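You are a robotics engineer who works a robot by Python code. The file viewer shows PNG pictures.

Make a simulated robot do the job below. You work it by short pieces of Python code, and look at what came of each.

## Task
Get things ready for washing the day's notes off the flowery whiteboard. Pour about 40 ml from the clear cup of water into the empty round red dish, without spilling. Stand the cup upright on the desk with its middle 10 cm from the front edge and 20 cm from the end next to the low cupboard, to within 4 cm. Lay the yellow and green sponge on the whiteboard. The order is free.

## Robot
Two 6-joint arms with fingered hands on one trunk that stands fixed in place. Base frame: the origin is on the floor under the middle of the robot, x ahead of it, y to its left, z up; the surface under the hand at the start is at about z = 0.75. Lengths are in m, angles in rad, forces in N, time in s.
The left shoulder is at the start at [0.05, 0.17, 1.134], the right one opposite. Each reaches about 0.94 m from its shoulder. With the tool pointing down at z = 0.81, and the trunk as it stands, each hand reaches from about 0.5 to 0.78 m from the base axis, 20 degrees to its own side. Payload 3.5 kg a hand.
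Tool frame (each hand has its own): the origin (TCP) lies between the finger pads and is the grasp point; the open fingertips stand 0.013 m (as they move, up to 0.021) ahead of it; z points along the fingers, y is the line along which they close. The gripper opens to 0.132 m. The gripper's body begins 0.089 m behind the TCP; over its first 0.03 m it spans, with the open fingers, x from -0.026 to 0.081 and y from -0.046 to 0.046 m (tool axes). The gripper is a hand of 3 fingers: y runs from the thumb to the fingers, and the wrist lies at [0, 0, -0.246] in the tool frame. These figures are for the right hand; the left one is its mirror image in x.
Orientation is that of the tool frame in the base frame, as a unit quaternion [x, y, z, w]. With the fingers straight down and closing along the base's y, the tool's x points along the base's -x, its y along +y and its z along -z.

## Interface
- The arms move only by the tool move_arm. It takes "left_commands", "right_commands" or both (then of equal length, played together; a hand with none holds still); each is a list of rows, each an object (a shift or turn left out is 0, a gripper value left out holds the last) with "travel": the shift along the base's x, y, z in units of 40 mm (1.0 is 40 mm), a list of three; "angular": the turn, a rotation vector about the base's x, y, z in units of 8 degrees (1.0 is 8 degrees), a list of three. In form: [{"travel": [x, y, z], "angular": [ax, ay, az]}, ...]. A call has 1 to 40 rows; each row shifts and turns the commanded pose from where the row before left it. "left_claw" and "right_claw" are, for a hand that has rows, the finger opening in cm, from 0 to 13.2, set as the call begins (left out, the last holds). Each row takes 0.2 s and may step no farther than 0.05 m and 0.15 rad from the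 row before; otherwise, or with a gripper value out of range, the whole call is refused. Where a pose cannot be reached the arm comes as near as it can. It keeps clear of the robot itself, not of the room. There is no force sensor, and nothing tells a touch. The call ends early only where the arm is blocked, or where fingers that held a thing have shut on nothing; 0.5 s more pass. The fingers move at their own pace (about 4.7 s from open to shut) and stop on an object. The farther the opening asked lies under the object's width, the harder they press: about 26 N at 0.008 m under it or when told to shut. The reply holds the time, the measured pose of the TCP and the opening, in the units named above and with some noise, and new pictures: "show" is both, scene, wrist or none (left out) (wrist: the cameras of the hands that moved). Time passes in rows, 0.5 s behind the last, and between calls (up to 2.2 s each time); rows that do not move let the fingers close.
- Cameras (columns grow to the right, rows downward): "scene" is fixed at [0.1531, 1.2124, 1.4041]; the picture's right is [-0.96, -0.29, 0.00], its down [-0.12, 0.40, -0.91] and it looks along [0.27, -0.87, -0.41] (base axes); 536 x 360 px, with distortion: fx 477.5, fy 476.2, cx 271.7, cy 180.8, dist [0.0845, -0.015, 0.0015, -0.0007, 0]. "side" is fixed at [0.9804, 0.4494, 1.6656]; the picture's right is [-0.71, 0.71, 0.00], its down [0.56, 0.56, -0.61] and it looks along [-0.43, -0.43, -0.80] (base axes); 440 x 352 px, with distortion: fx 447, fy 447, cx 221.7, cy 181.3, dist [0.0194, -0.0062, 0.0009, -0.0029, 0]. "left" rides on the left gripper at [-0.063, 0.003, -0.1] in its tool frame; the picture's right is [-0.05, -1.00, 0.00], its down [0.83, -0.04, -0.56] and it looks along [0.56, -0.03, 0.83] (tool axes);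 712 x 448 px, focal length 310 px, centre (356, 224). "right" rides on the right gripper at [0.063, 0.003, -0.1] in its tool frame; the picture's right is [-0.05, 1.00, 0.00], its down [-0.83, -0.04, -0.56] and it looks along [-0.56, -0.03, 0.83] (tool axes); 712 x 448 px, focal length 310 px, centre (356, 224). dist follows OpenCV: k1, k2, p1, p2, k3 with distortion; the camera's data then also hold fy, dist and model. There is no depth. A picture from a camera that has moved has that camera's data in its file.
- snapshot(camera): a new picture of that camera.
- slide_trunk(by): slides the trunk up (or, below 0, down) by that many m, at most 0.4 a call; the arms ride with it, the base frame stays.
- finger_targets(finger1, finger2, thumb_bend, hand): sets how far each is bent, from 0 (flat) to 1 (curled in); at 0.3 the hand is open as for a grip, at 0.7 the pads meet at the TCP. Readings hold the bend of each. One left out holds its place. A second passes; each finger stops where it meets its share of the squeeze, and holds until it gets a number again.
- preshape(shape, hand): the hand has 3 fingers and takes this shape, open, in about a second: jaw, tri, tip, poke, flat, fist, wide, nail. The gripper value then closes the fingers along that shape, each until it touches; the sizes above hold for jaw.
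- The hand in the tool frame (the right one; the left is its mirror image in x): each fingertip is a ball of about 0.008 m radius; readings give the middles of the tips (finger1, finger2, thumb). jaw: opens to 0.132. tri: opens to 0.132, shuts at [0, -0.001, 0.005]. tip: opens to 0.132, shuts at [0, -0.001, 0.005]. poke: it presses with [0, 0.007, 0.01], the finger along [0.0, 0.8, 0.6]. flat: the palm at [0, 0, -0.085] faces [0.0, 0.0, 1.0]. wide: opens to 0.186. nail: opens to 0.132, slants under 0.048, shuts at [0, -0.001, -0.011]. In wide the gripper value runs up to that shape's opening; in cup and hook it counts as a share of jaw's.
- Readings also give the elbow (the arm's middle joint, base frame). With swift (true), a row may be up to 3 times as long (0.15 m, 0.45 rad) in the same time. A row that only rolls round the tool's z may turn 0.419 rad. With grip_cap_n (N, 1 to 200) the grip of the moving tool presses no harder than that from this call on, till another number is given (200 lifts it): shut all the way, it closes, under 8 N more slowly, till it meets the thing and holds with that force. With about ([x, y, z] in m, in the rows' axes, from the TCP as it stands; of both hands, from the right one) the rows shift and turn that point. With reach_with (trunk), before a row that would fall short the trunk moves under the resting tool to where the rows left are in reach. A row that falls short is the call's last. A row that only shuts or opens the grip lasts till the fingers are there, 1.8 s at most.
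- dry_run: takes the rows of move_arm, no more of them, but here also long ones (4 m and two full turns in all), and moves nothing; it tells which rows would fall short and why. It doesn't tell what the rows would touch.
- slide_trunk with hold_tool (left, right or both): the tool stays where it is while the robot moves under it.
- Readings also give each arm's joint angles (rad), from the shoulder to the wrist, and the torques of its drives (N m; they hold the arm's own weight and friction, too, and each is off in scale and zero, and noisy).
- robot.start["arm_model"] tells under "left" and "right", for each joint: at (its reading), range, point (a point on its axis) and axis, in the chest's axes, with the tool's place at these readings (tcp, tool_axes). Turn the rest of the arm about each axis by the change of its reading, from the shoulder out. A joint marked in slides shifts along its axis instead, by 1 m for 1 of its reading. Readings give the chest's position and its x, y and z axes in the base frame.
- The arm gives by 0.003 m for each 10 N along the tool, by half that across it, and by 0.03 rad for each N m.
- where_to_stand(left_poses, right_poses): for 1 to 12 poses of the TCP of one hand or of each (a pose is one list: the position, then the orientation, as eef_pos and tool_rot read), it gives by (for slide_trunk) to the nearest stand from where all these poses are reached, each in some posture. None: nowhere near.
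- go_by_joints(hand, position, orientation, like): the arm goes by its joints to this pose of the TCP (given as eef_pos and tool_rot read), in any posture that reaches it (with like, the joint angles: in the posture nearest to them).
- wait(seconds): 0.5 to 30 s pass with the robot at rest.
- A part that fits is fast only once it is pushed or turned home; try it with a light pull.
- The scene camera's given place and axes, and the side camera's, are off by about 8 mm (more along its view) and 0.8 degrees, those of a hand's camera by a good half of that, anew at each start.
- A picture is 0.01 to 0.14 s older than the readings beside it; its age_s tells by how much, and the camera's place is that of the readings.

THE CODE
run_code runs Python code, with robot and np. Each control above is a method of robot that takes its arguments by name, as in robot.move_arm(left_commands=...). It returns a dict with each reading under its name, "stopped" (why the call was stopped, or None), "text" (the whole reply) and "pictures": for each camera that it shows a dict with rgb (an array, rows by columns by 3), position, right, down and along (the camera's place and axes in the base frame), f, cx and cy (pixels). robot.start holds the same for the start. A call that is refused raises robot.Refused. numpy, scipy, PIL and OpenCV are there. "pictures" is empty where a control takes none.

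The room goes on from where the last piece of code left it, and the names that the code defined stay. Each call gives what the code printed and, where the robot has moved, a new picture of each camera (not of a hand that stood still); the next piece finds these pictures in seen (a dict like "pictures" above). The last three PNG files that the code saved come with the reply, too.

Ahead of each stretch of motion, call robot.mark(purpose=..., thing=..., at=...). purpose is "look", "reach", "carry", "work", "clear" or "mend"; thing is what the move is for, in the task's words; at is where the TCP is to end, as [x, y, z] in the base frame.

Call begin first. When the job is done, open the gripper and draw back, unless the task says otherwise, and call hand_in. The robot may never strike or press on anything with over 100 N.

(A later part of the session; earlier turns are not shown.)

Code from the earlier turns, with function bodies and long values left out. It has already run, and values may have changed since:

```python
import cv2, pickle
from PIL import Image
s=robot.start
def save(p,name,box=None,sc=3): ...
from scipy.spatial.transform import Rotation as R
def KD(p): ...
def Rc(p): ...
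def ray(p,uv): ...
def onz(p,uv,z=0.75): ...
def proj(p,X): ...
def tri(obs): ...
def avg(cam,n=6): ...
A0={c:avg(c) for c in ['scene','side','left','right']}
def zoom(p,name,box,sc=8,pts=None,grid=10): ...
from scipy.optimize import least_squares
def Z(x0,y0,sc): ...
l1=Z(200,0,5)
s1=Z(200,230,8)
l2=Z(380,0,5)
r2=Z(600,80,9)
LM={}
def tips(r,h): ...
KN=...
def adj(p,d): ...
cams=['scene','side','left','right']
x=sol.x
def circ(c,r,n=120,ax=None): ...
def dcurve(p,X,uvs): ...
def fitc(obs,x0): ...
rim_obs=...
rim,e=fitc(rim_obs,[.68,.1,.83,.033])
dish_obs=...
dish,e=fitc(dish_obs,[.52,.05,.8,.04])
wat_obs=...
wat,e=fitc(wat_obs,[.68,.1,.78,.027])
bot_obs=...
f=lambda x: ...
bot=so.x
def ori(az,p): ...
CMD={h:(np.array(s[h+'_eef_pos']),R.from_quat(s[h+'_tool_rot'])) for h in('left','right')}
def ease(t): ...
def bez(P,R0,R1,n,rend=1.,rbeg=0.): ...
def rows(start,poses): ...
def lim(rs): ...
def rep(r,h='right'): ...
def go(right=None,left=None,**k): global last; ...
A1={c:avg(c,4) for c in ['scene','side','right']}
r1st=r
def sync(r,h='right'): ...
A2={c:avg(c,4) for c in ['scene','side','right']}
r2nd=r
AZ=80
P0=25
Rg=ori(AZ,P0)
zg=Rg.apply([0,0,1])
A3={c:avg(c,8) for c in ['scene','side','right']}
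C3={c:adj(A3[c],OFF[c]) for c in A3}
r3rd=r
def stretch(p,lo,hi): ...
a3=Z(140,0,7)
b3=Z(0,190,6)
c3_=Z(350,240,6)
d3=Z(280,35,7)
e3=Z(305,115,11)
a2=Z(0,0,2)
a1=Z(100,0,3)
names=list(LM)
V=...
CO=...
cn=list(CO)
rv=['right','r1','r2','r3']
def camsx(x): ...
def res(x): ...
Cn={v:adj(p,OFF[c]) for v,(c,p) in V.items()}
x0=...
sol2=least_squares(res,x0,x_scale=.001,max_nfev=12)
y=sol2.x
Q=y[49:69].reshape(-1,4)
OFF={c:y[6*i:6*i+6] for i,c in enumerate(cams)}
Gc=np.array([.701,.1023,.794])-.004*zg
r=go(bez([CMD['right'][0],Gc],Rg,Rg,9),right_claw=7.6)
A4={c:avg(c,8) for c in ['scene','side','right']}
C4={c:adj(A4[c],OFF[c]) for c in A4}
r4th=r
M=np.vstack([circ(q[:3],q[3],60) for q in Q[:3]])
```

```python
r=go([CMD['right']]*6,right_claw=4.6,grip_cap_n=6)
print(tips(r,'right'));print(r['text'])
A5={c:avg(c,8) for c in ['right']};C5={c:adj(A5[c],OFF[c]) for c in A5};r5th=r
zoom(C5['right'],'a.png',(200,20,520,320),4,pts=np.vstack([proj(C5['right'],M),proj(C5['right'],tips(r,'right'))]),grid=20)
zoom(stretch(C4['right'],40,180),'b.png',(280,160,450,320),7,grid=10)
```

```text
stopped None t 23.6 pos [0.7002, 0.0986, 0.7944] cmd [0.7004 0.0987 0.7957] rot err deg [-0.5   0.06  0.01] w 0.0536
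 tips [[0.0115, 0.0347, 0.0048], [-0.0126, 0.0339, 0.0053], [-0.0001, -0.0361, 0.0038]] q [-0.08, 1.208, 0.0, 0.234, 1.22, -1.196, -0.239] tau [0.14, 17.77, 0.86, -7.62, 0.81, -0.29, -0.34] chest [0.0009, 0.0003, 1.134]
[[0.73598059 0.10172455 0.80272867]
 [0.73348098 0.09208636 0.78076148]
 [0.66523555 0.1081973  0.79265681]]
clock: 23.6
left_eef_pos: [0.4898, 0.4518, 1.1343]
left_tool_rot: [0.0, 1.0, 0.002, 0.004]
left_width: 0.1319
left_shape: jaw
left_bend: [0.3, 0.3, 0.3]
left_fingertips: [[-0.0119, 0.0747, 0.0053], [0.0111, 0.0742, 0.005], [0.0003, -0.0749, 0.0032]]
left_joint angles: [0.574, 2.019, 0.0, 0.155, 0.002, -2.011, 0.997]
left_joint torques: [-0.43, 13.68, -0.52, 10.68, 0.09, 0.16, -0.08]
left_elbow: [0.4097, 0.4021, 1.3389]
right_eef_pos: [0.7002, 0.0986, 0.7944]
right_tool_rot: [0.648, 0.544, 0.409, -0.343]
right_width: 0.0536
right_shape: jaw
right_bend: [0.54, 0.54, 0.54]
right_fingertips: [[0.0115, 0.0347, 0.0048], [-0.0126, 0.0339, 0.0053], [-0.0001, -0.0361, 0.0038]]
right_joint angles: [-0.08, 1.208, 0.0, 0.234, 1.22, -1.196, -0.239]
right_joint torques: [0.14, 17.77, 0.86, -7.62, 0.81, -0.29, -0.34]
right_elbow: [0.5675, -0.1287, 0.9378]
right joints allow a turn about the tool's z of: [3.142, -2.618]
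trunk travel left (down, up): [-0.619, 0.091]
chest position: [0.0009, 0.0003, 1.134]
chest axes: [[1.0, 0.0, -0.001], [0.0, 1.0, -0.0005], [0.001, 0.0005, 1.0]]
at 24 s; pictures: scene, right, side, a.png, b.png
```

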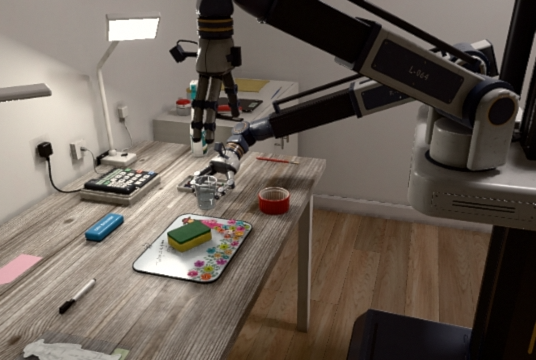

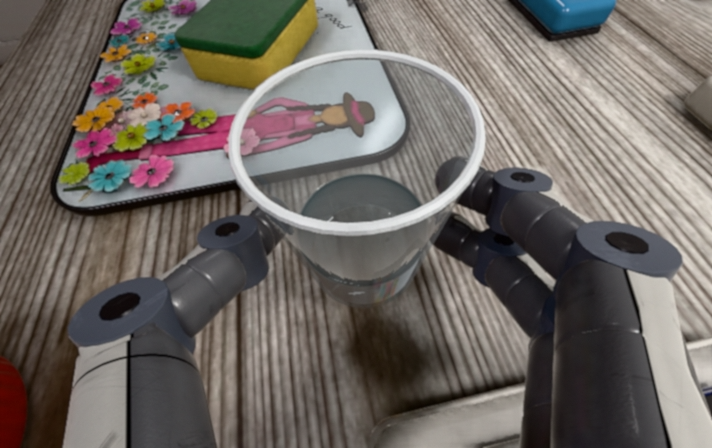

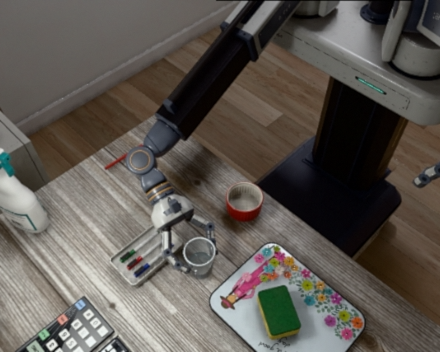

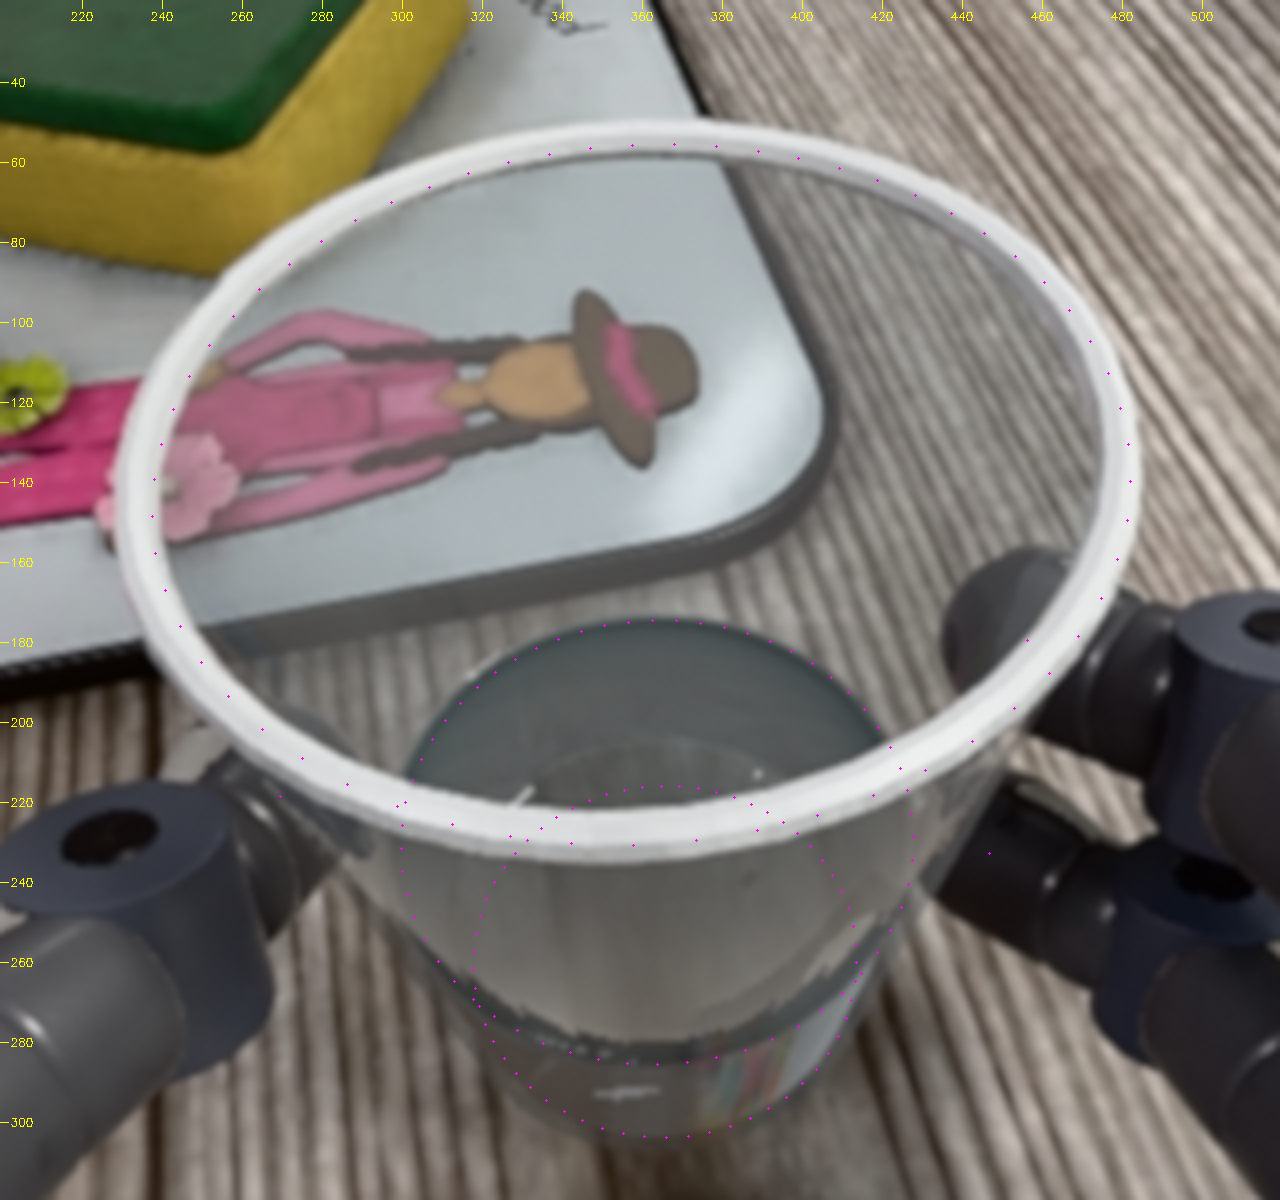

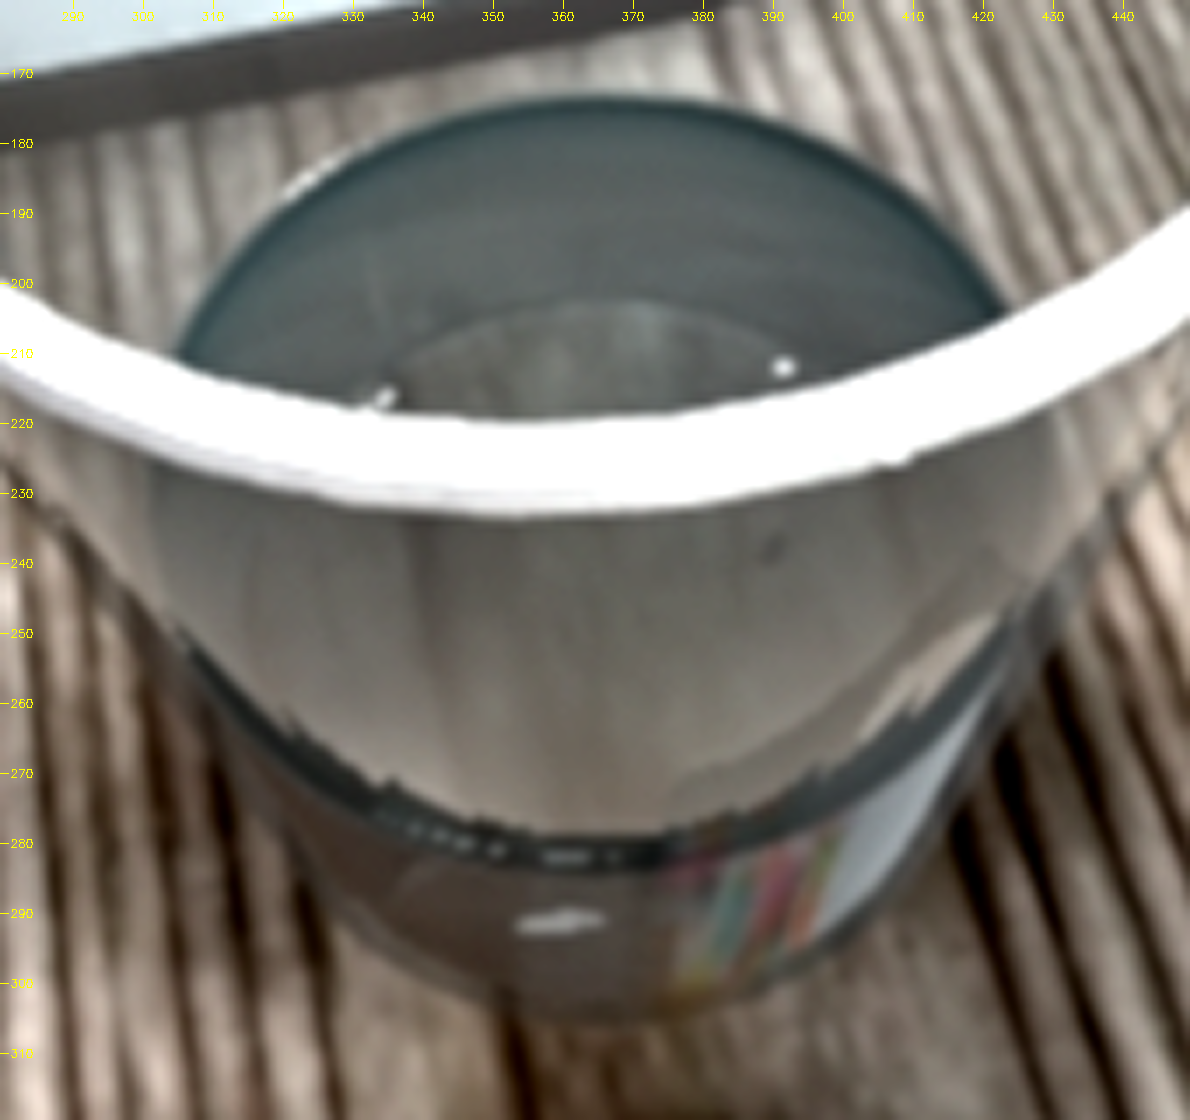

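```python
from scipy.ndimage import map_coordinates
def rimpts(p,X,half=14):
    g=p['rgb'].astype(float).min(2);U=proj(p,X);out=[];W=[]
    for i,u in enumerate(U):
        t=U[(i+1)%len(U)]-U[i-1];n=np.array([t[1],-t[0]])/np.linalg.norm(t)
        ss=np.arange(-half,half+.01,.25);v=map_coordinates(g,[u[1]+ss*n[1],u[0]+ss*n[0]],order=3,mode='nearest')
        d=np.gradient(v);k=v.argmax()
        if k<4 or k>len(ss)-5:continue
        a=d[:k].argmax();b=k+d[k:].argmin();w=ss[b]-ss[a]
        dep=(X[i]-p['position'])@p['along'];wm=w*dep/p['f']
        if .002<wm<.0038 and d[a]>3 and d[b]<-3: out.append(u+n*(ss[a]+ss[b])/2);W.append(wm)
    return np.array(out),np.median(W)
u4,w=rimpts(C4['right'],circ(Q[0,:3],Q[0,3],40));print(len(u4),w)
b4=Z(280,160,7)
V['r4']=('right',A4['right']);rv.append('r4')
CO['rim'].append(('r4',u4[::2]))
CO['wat'].append(('r4',[b4(*a) for a in [(175,345),(235,250),(420,130),(600,93),(800,128),(930,215),(1005,310),(1058,460),(145,520),(187,655),(320,790),(580,872),(850,800),(1010,628)]]))
CO['bot'].append(('r4',[b4(*a) for a in [(380,945),(480,1003),(600,1026),(720,1005),(820,958)]]))
y0=np.r_[y[:49],np.zeros(6),y[49:]]
sol3=least_squares(res,y0,x_scale=.001,max_nfev=10);y=sol3.x
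print(sol3.cost,len(sol3.fun),y[24]);print(y[18:24].round(4));print(y[25:55].reshape(-1,6).round(4))
Q=y[55:75].reshape(-1,4)
for n,q in zip(cn,Q):print(n,q.round(4))
OFF={c:y[6*i:6*i+6] for i,c in enumerate(cams)};CB=camsx(y)
def refr(p,uv,zw,n=1.33):
    X=onz(p,uv,zw);d=ray(p,uv);h=d[:2]/n;return X,np.r_[h,-np.sqrt(1-h@h)]
for v,uv in [('r4',b4(600,299)),('r4',b4(450,335)),('r3',e3(640,352)),('right',r2(680,420))]:
    X,d=refr(CB[v],uv,Q[1,2])
    for t in np.arange(0,.06,.0001):
        Y=X+t*d
        if np.linalg.norm(Y[:2]-Q[1,:2])>Q[1,3]-.088*(Q[1,2]-Y[2]):print(v,'floor z',Y[2].round(4));break
```

```text
36 0.00272281592937365
98.3548002460761 407 0.7531833904428339
[-0.002  -0.0006  0.0039  0.0012 -0.0027 -0.0094]
[[-0.0001 -0.0002  0.0009  0.001   0.0004 -0.0004]
 [ 0.0003  0.0001 -0.0002  0.0007 -0.0007 -0.0012]
 [-0.0001  0.0005  0.      0.001   0.0001 -0.    ]
 [-0.     -0.0011 -0.0012  0.0004 -0.0005 -0.0002]
 [-0.0002  0.0006  0.0005 -0.0029  0.0002  0.0003]]
rim [0.7008 0.1021 0.8354 0.0319]
wat [0.7006 0.1022 0.7839 0.0262]
bot [0.7007 0.1019 0.7543 0.0251]
dish [0.5107 0.0551 0.7977 0.0422]
dfl [0.5106 0.055  0.7591 0.0379]
r4 floor z 0.7553
r4 floor z 0.7548
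r3 floor z 0.7541
right floor z 0.7535
at 24 s; pictures: none, as the robot has not moved
```

```python
RB,RT,HC=.0237,.0307,.0822   # inner cone, floor to top of the rim
hh=(np.arange(400)+.5)/400*HC;rr=RB+(RT-RB)*hh/HC
def vol(th,head=0.):
    t=np.radians(th);lev=HC*np.cos(t)-RT*np.sin(t)+head
    xx=np.clip((hh*np.cos(t)-lev)/np.sin(t)/rr,-1,1)
    return float((rr**2*(np.arccos(xx)-xx*np.sqrt(1-xx**2))).mean()*HC*1e6)
for th in [45,50,55,58,60,62,65,68,70,72,74,76,78,80]:print(th,[round(vol(th,h),1) for h in(0,.001,.002,.003)])
# exact tool pose from the hand camera's pose
def campose(p): return np.array(p['position']),R.from_matrix(Rc(p).T)
ests=[]
for rr_,A in [(s,A0),(r1st,A1),(r2nd,A2),(r3rd,A3),(r4th,A4),(r5th,A5)]:
    pc,rc=campose(A['right']);rt=R.from_quat(rr_['right_tool_rot']);ests.append((rt.inv().apply(pc-rr_['right_eef_pos']),rt.inv()*rc))
pTC=np.mean([e[0] for e in ests],0);rTC=R.concatenate([e[1] for e in ests]).mean()
print(pTC,[np.degrees((e[1]*rTC.inv()).magnitude()).round(2) for e in ests])
def toolof(p):
    pc,rc=campose(p);rt=rc*rTC.inv();return pc-rt.apply(pTC),rt
def fitrim(p,c0,ax0):
    u,w=rimpts(p,circ(c0,.0319,60,ax0))
    f=lambda x:dcurve(p,circ(c0+x[:3],.0319,200,ax0*R.from_rotvec([x[3],x[4],0])),u)
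    so=least_squares(f,np.zeros(5),x_scale=[.001]*3+[.02]*2,loss='soft_l1',f_scale=.4)
    return c0+so.x[:3],ax0*R.from_rotvec([so.x[3],so.x[4],0]),len(u),np.std(so.fun)
for p in (CB['r4'],C4['right'],C5['right']):
    c,ax,n,e=fitrim(p,Q[0,:3],R.from_euler('z',AZ,degrees=True));print(c.round(4),ax.apply([0,0,1]).round(4),n,e)
pt,rt=toolof(A5['right']);cT=rt.inv().apply(c-pt);aT=rt.inv()*R.from_euler('z',AZ,degrees=True);aT5=rt.inv()*ax
lipT=cT+aT.apply([RT,0,.0013]);print(cT,lipT)
dirv=np.array([np.cos(np.radians(AZ)),np.sin(np.radians(AZ)),0]);D=Q[3,:3].copy()
def pourpose(th):
    lip=D-.011*dirv+[0,0,.012+.033*np.tan(np.radians(max(85-th,5)))]
    Rr=ori(AZ,P0+th);return lip-Rr.apply(lipT),Rr
cupT=np.vstack([cT+aT.apply(circ([0,0,-h],.0325-h*.09,36)) for h in np.linspace(0,.083,14)])
dishP=np.vstack([circ([D[0],D[1],z],.044,90) for z in np.linspace(.755,.798,8)])
from scipy.spatial import cKDTree
kd=cKDTree(dishP)
def clr(poses): return [(round(kd.query(p+r.apply(cupT))[0].min(),3),round((p+r.apply(cupT))[:,2].min(),3)) for p,r in poses]
sync(last);p0=CMD['right'][0];p1,R1=pourpose(48)
carry=bez([p0,p0+[0,0,.08],p1+[.07,-.01,.035],p1],Rg,R1,26,rbeg=.25)
print(np.array(clr(carry)).T,lim(rows(CMD['right'],carry)))
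pp=[pourpose(t) for t in range(52,86,4)];print(np.array(clr(pp)).T)
print(robot.dry_run(right_commands=rows(CMD['right'],carry+pp))['text'])
print([np.linalg.norm(p-.246*r.apply([0,0,1])-[.05,-.17,1.134]).round(3).item() for p,r in carry+pp])
```

```text
45 [111.7, 115.3, 118.8, 122.3]
50 [98.4, 102.2, 106.0, 109.8]
55 [82.9, 87.0, 91.1, 95.1]
58 [72.2, 76.4, 80.7, 85.0]
60 [64.8, 69.0, 73.3, 77.7]
62 [57.5, 61.7, 65.9, 70.2]
65 [47.0, 51.0, 55.1, 59.3]
68 [37.1, 40.8, 44.7, 48.7]
70 [30.9, 34.5, 38.2, 42.0]
72 [25.1, 28.4, 32.0, 35.7]
74 [19.6, 22.8, 26.1, 29.6]
76 [14.7, 17.6, 20.7, 24.0]
78 [10.2, 12.8, 15.7, 18.7]
80 [6.2, 8.5, 11.1, 13.9]
[ 0.06343438  0.00225277 -0.10093922] [np.float64(0.09), np.float64(0.12), np.float64(0.1), np.float64(0.09), np.float64(0.14), np.float64(0.12)]
[0.7008 0.1022 0.8353] [-0.0053 -0.002   1.    ] 54 0.4819524934301526
[0.7014 0.1027 0.8362] [-0.0037  0.0036  1.    ] 54 0.5776340836049916
[0.7001 0.1023 0.8365] [-0.0056  0.003   1.    ] 56 0.7101251185050661
[ 0.03904313 -0.00071711 -0.0144675 ] [ 0.05338753 -0.00072881  0.01270636]
[[0.122 0.122 0.122 0.121 0.118 0.113 0.106 0.098 0.087 0.076 0.065 0.054
  0.044 0.035 0.027 0.021 0.018 0.016 0.015 0.014 0.013 0.012 0.01  0.009
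  0.008 0.008]
 [0.754 0.757 0.762 0.769 0.777 0.785 0.793 0.799 0.804 0.807 0.809 0.81
  0.81  0.809 0.807 0.805 0.803 0.8   0.797 0.794 0.791 0.788 0.786 0.784
  0.782 0.782]] (np.float64(0.015320600612798036), np.float64(0.06434406572264115))
[[0.008 0.009 0.009 0.009 0.009 0.01  0.01  0.01  0.012]
 [0.783 0.785 0.787 0.79  0.793 0.796 0.799 0.803 0.809]]
every row is in reach
right fingertips at the last pose, as now bent (base frame): [[0.537, 0.001, 0.833], [0.532, -0.021, 0.841], [0.465, 0.003, 0.838]]
[0.657, 0.655, 0.653, 0.649, 0.644, 0.636, 0.627, 0.617, 0.604, 0.591, 0.578, 0.564, 0.55, 0.537, 0.523, 0.511, 0.499, 0.489, 0.48, 0.471, 0.465, 0.46, 0.456, 0.453, 0.452, 0.452, 0.457, 0.464, 0.471, 0.479, 0.488, 0.498, 0.508, 0.519, 0.53]
at 24 s; pictures: scene, side
```

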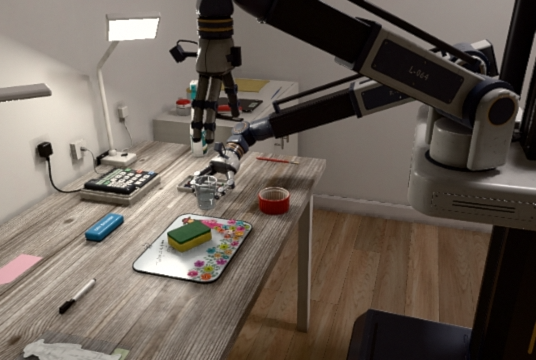

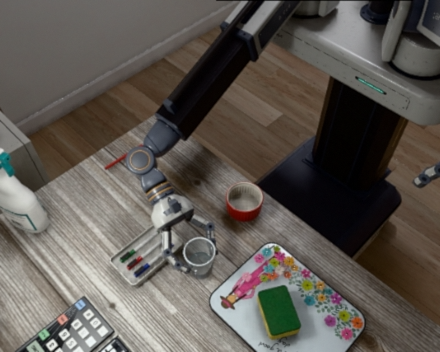

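```python
def pourpose(th):
    lip=D-.011*dirv+[0,0,.015+.033*np.tan(np.radians(max(85-th,5)))]
    Rr=ori(AZ,P0+th);return lip-Rr.apply(lipT),Rr
p1,R1=pourpose(48);p1=p1+[0,0,.003]
carry=bez([p0,p0+[0,0,.08],p1+[.06,-.01,.035],p1],Rg,R1,28,rbeg=.25)
robot.mark(purpose='carry',thing='clear cup of water',at=p1.tolist())
r=go(carry)
A6={c:avg(c,8) for c in ['scene','side','right']};C6={c:adj(A6[c],OFF[c]) for c in A6}
def cupnow(A,C):
    pt,rt=toolof(A['right']);c,ax,n,e=fitrim(C['right'],pt+rt.apply(cT),rt*aT)
    a=ax.apply([0,0,1]);print('rim',c.round(4),'tilt',np.degrees(np.arccos(a[2])).round(2),'rigid tilt',np.degrees(np.arccos((rt*aT).apply([0,0,1])[2])).round(2),'slip',(rt.inv().apply(c-pt)-cT).round(4),np.degrees((aT5.inv()*rt.inv()*ax).as_rotvec()).round(2),n,round(e,2),'lip-dish',(c+ax.apply([RT,0,.0013])-D).round(4))
    return c,ax
c,ax=cupnow(A6,C6)
zoom(C6['right'],'a.png',(180,0,540,330),4,pts=proj(C6['right'],np.vstack([circ(D,Q[3,3]),circ(Q[4,:3],Q[4,3]),circ(c,.0319,60,ax)])),grid=20)
zoom(C6['scene'],'b.png',(230,140,330,230),10)
```

```text
stopped None t 29.5 pos [0.4993, -0.0102, 0.8371] cmd [ 0.5    -0.0098  0.8371] rot err deg [-0.23  0.29 -0.06] w 0.0532
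 tips [[0.0115, 0.0347, 0.0048], [-0.0126, 0.0339, 0.0053], [-0.0001, -0.0361, 0.0038]] q [-0.202, 1.438, 0.0, 0.03, 0.279, -1.34, 0.326] tau [0.13, 13.59, 0.86, -3.34, 0.15, 0.0, -0.31] chest [0.0006, 0.0003, 1.134]
rim [0.5044 0.0207 0.8634] tilt 46.68 rigid tilt 47.9 slip [-0.0011 -0.0002 -0.0009] [ 0.62 -1.33 -0.  ] 48 0.57 lip-dish [-0.0026 -0.0127  0.0443]
at 30 s; pictures: scene, right, side, a.png, b.png
```

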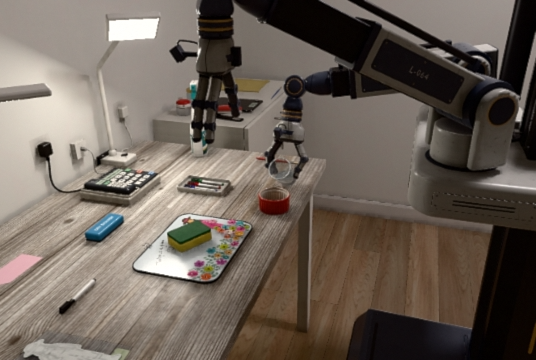

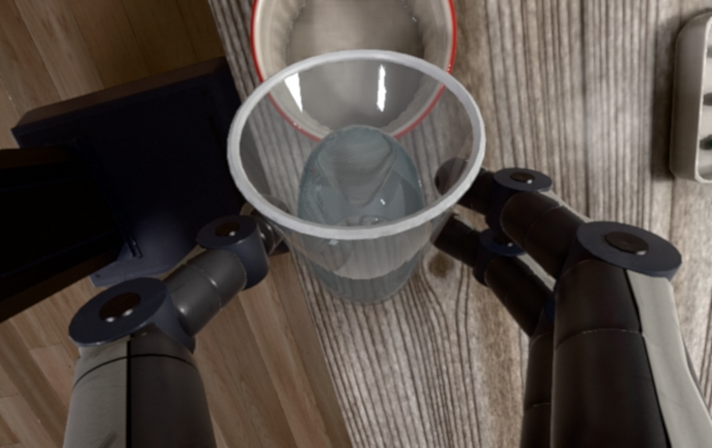

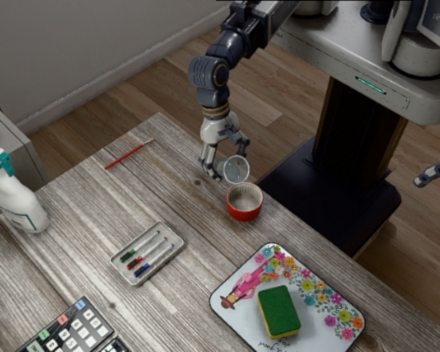

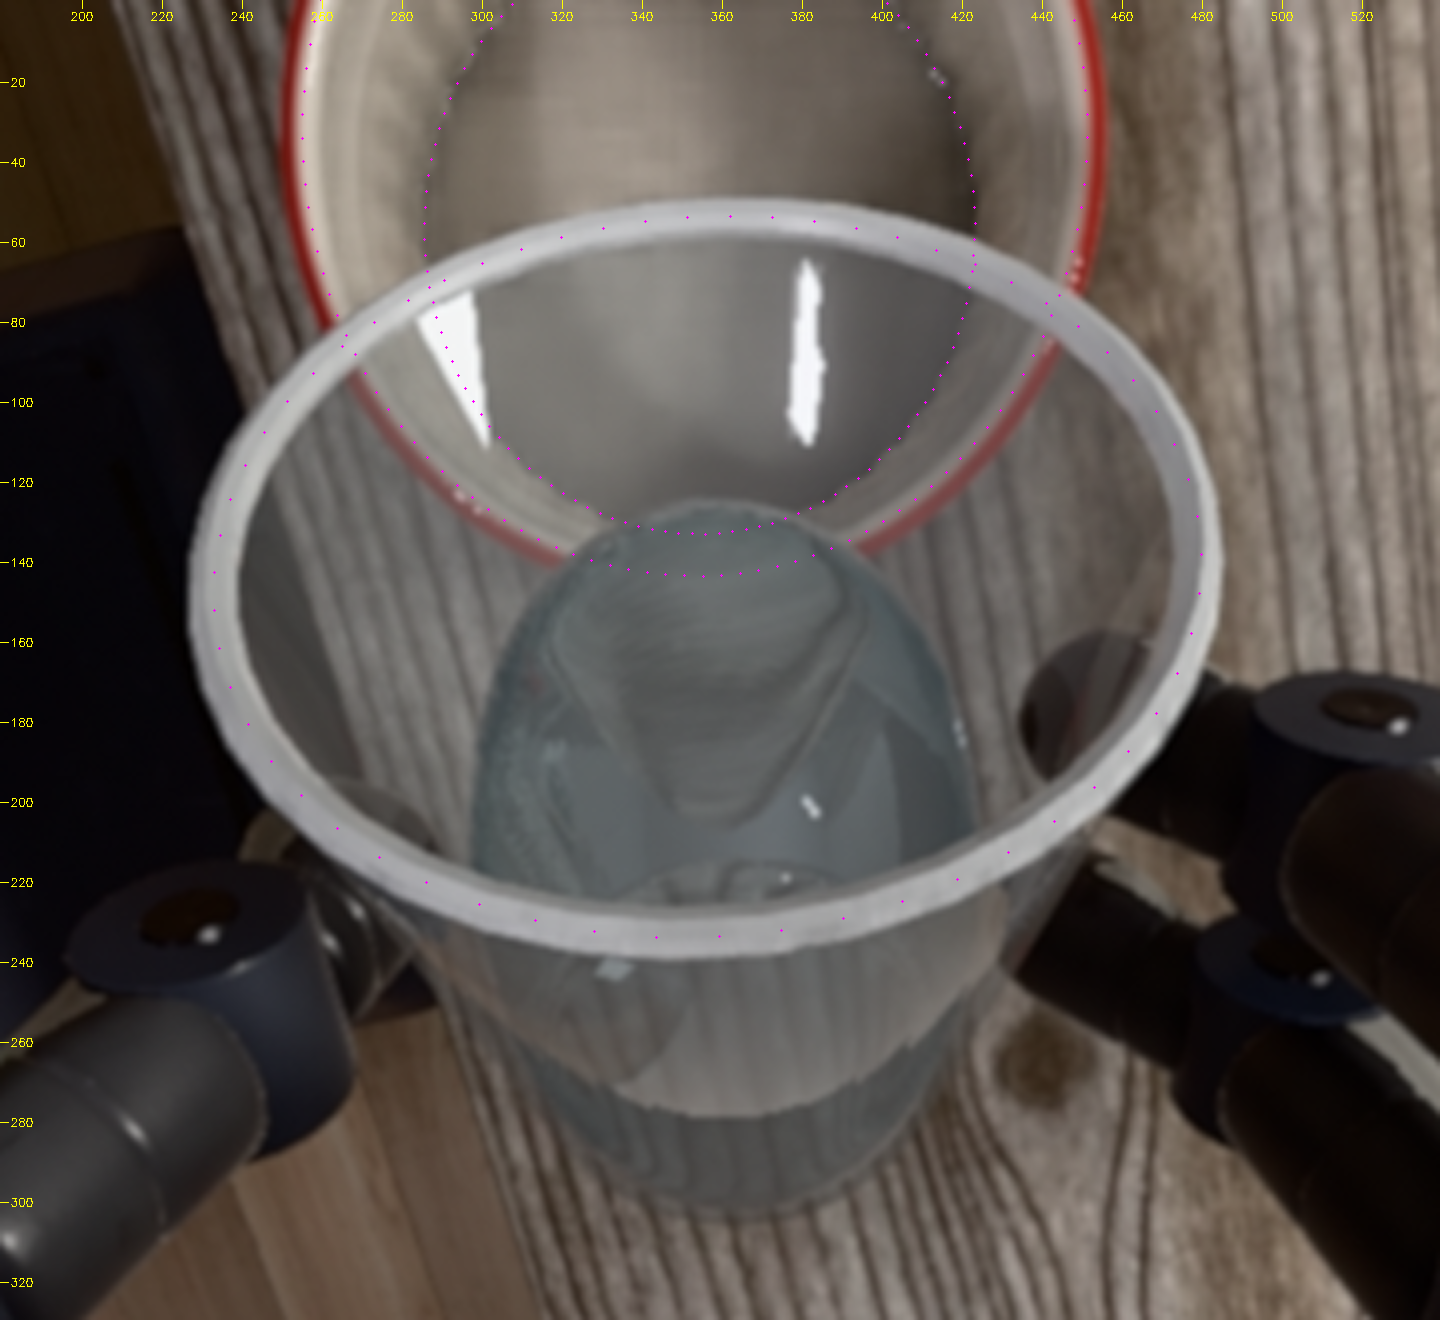

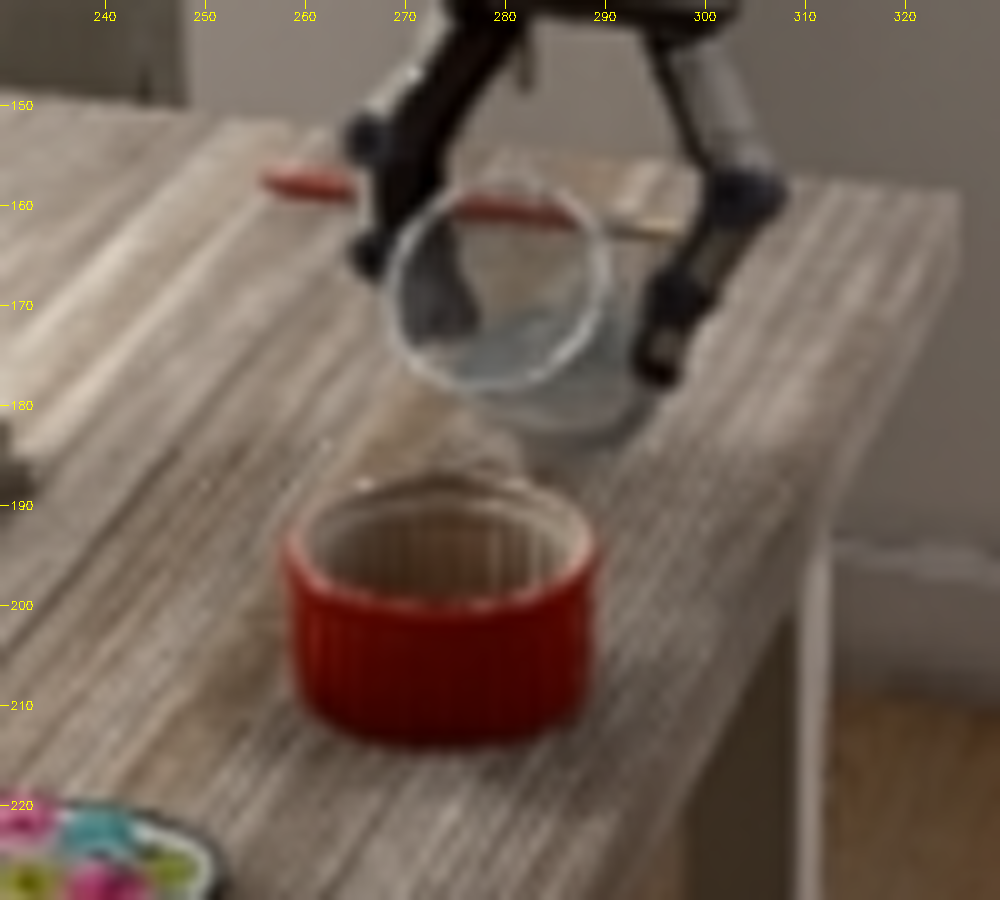

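```python
def wline(c,ax,zl,n=200):
    o=c+ax.apply([0,0,.0013-HC]);a=np.linspace(0,2*np.pi,n,endpoint=False)
    B=o+ax.apply(np.c_[RB*np.cos(a),RB*np.sin(a),0*a]);Tp=o+ax.apply(np.c_[RT*np.cos(a),RT*np.sin(a),0*a+HC])
    t=(zl-B[:,2])/(Tp[:,2]-B[:,2]);k=t>=0
    return (B+t[:,None]*(Tp-B))[k]
def fitvol(p,c,ax,uv):
    lipz=(c+ax.apply([RT,0,.0013]))[2];th=np.degrees(np.arccos(ax.apply([0,0,1])[2]))
    hs=np.arange(-.06,.004,.0001);E=[]
    for h in hs:
        W=wline(c,ax,lipz+h)
        E.append(np.mean(np.square(dcurve(p,W,np.array(uv)))) if len(W)>10 else 1e9)
    h=hs[np.argmin(E)];print('head',round(h,4),'vol',round(vol(th,h),1),'res',np.round(dcurve(p,wline(c,ax,lipz+h),np.array(uv)),1));return lipz+h
z6=Z(180,0,4)
zl=fitvol(C6['right'],c,ax,[z6(*a) for a in [(710,497),(630,520),(790,515),(560,580),(870,575),(505,680),(935,675),(475,800),(972,800),(730,1117),(640,1098),(830,1092)]])
zoom(C6['right'],'a.png',(180,0,540,330),4,pts=proj(C6['right'],np.vstack([wline(c,ax,zl),circ(c+ax.apply([0,0,-.082]),.0245,60,ax)])),grid=20)
zoom(C6['side'],'b.png',(195,140,275,230),11)
```

```text
head -0.0178 vol 48.1 res [  4.4   3.7   3.4   2.5   2.2   1.2   1.4   1.4   1.4 -18.7 -17.1 -17. ]
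at 30 s; pictures: a.png, b.png
```

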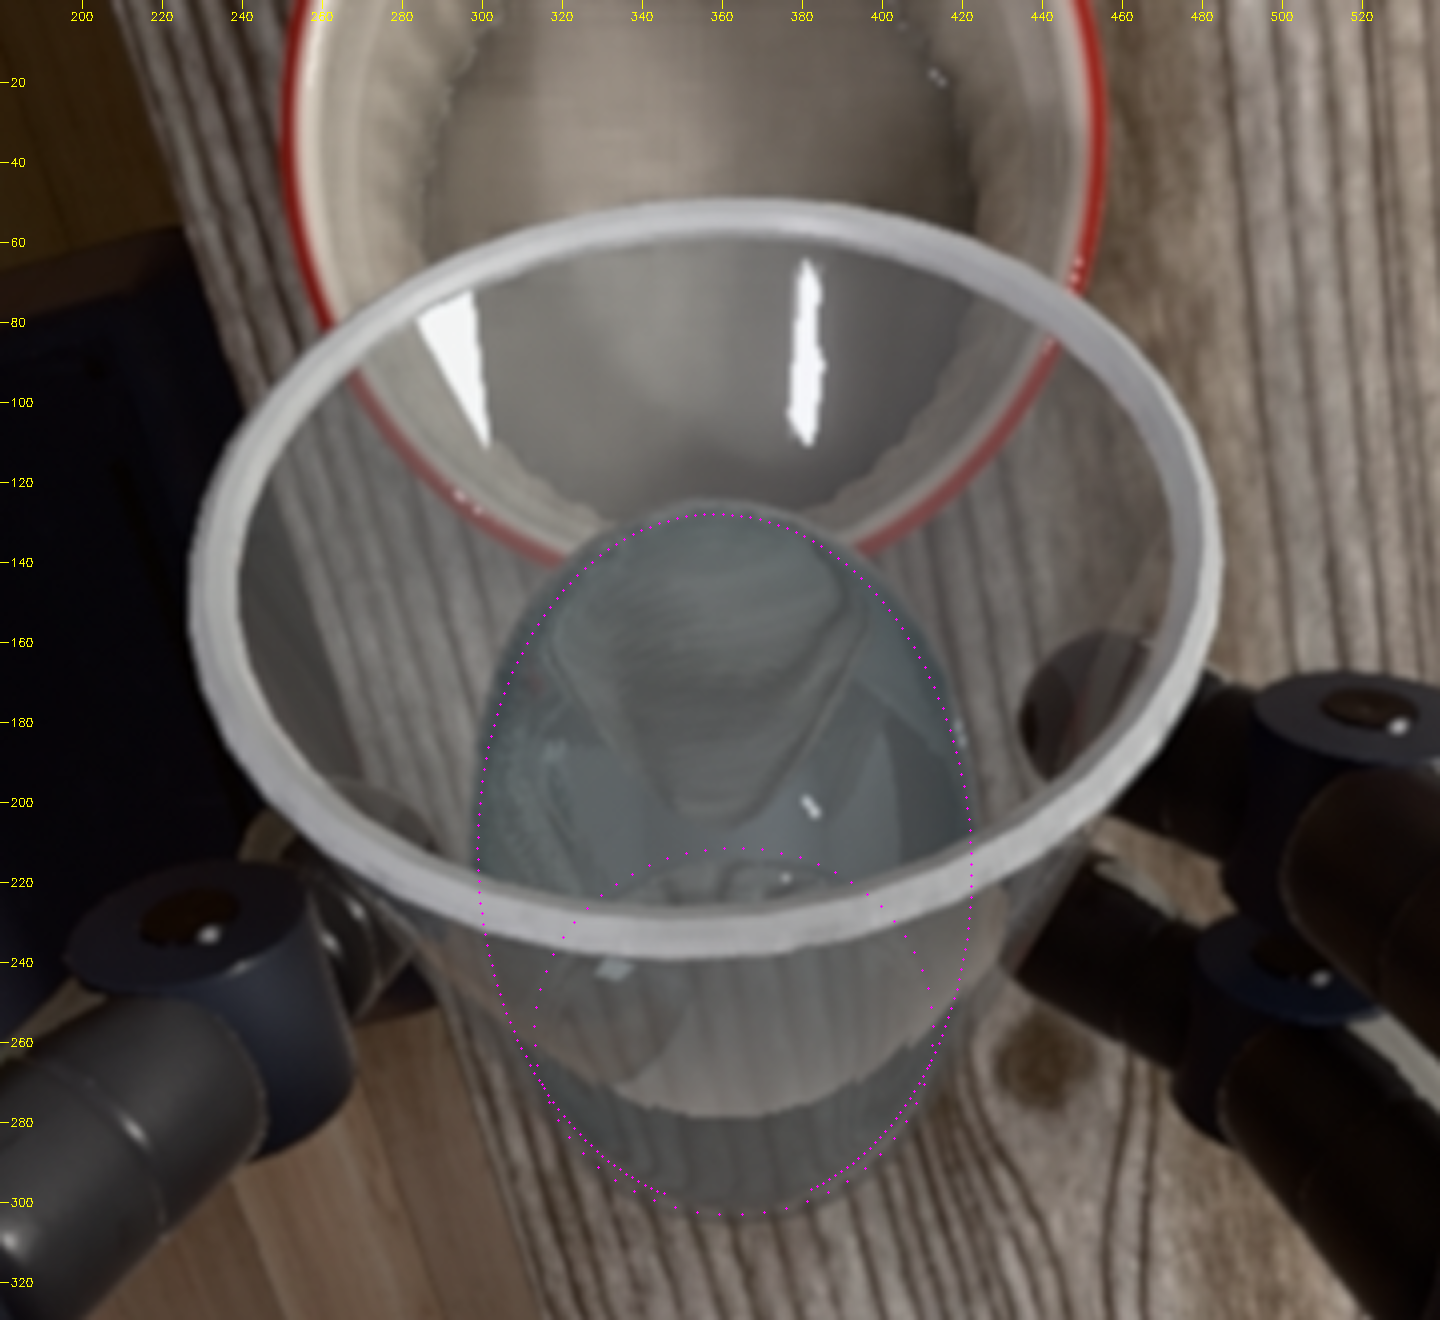

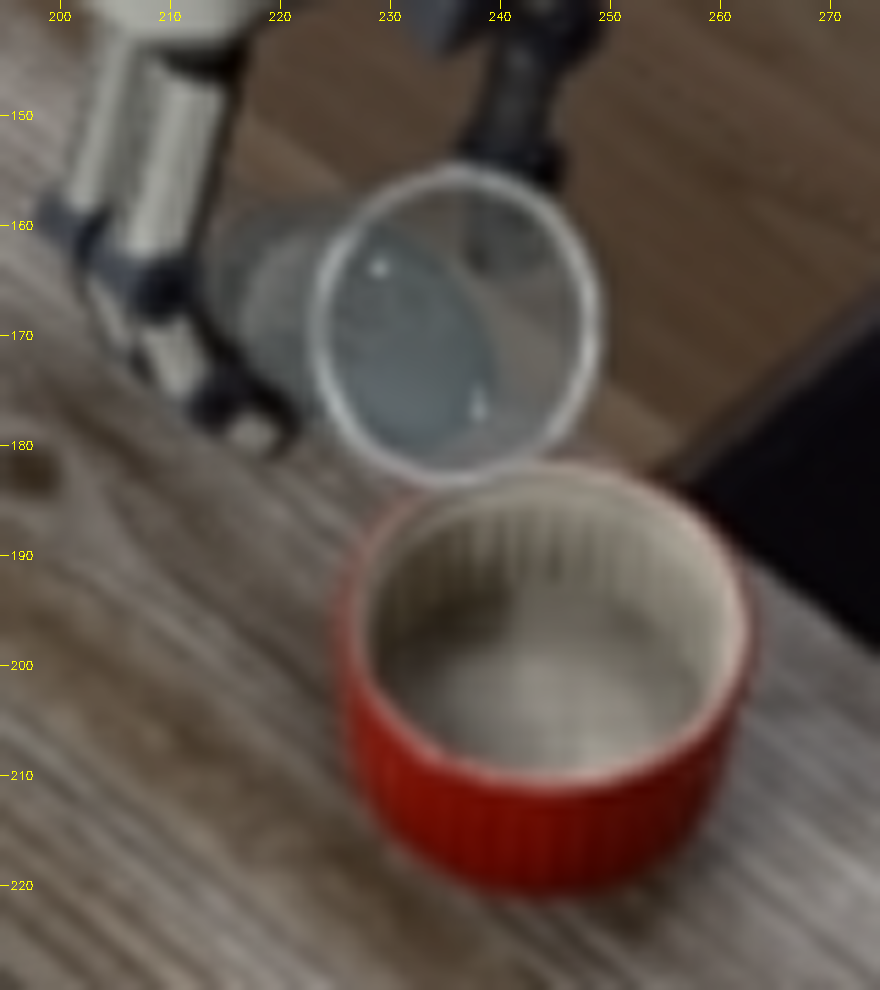

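```python
uv6=[z6(*a) for a in [(710,497),(630,520),(790,515),(560,580),(870,575),(505,680),(935,675),(475,800),(972,800)]]
zl=fitvol(C6['right'],c,ax,uv6);c6,ax6=c,ax
c4,ax4,_,_=fitrim(C4['right'],Q[0,:3],R.from_euler('z',AZ,degrees=True))
uv4=CO['wat'][-1][1]
for axx in (ax4,R.from_euler('z',AZ,degrees=True)):
    f=lambda x:dcurve(C4['right'],circ(c4+axx.apply([0,0,-x[0]]),x[1]),np.array(uv4))
    so=least_squares(f,[.05,.026],x_scale=.001);print(so.x,so.fun.round(1))
zoom(stretch(C6['right'],40,180),'a.png',(280,110,450,320),6,pts=proj(C6['right'],wline(c,ax,zl,70)))
```

```text
head -0.0167 vol 51.5 res [ 0.5  0.1 -0.1 -0.4 -0.6 -0.9 -0.5  0.   0.2]
[0.05156139 0.02622483] [ 1.2  1.1 -0.3 -0.3 -0.2 -1.  -1.2  0.1  1.4  1.3  0.3  0.1 -0.9 -1.6]
[0.05180518 0.02628374] [ 0.7  0.7 -0.5 -0.3  0.  -0.6 -0.7  0.6  0.9  0.8 -0.   0.  -0.6 -1.1]
at 30 s; pictures: a.png
```

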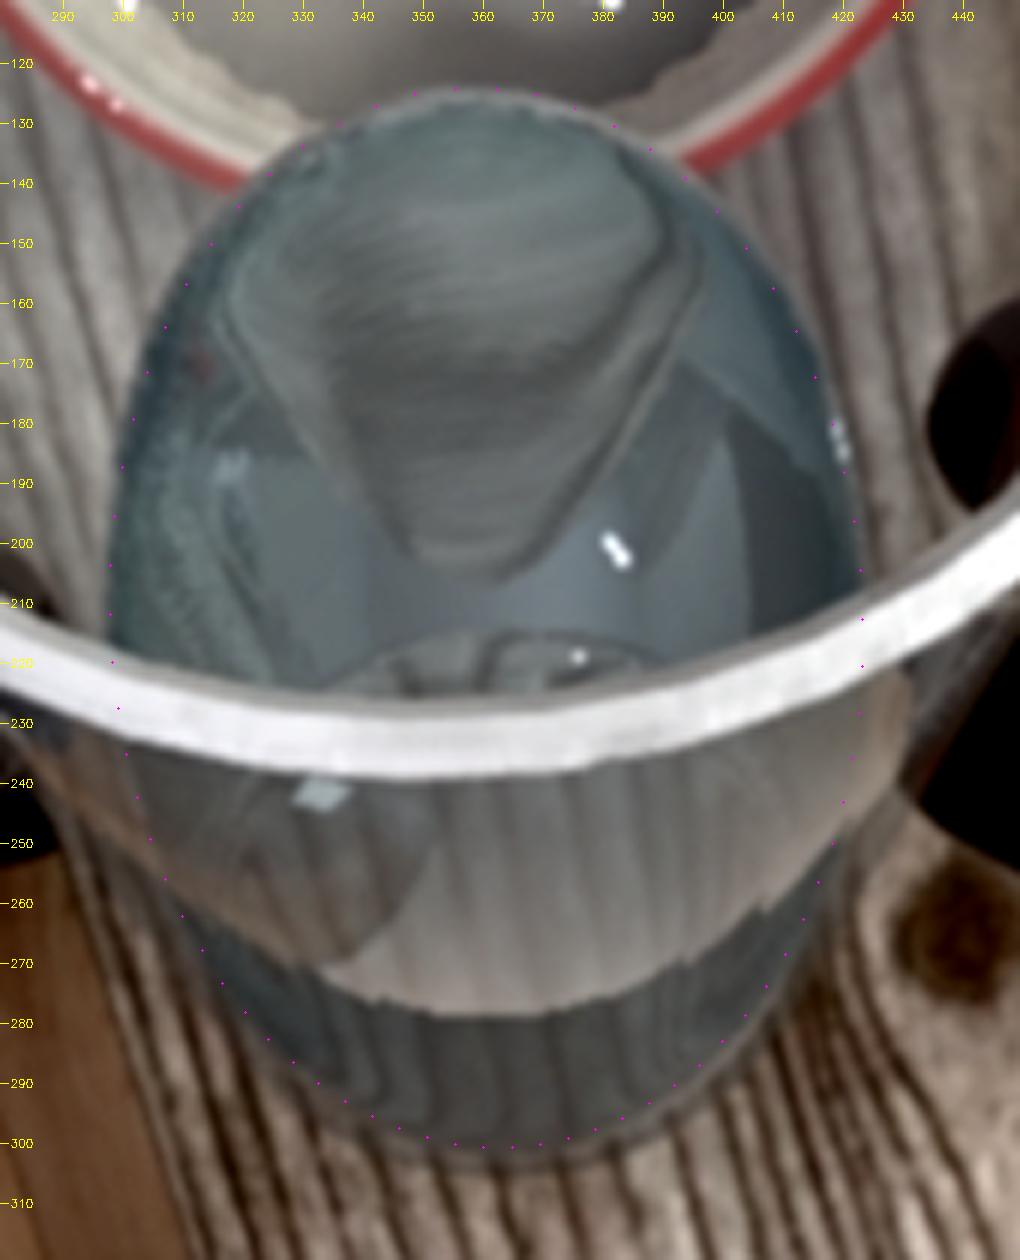

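```python
p=CB['r3'];axy=Q[0,:2]
# unwarp: for each height, the tangent points at trial radii
def sil(p,axy,name,lo=40,hi=200):
    zs=np.arange(.84,.748,-.0001);rs=np.arange(-.04,.04,.0001)
    v=np.array(p['position'][:2])-axy;L=np.linalg.norm(v);v/=L;w=np.array([-v[1],v[0]])
    ZZ,RR=np.meshgrid(zs,rs,indexing='ij');ca=(abs(RR)+.07*(p['position'][2]-ZZ))/L;sa=np.sqrt(1-ca**2)
    X=np.stack([axy[0]+abs(RR)*ca*v[0]+RR*sa*w[0],axy[1]+abs(RR)*ca*v[1]+RR*sa*w[1],ZZ],-1)
    Y=(X-p['position'])@Rc(p).T;U=(Y[...,:2]/Y[...,2:]*p['f']+[p['cx'],p['cy']]).astype(np.float32)
    im=cv2.remap(stretch(p,lo,hi)['rgb'],U[...,0],U[...,1],cv2.INTER_CUBIC)
    for z in np.arange(.755,.84,.005):
        yy=int(round((.84-z)/.0001));cv2.putText(im,'%.3f'%z,(370,yy+4),0,.4,(255,255,0),1)
        for r_ in (.024,.026,.028,.030,.032):
            for sg in(-1,1):cv2.circle(im,(int(round(400+sg*r_/.0001)),yy),1,(255,0,255),-1)
    Image.fromarray(cv2.resize(im,None,fx=1.5,fy=1.5)).save(name)
sil(p,axy,'a.png');sil(CB['r4'],axy,'b.png')
```

```text
at 30 s; pictures: a.png, b.png
```

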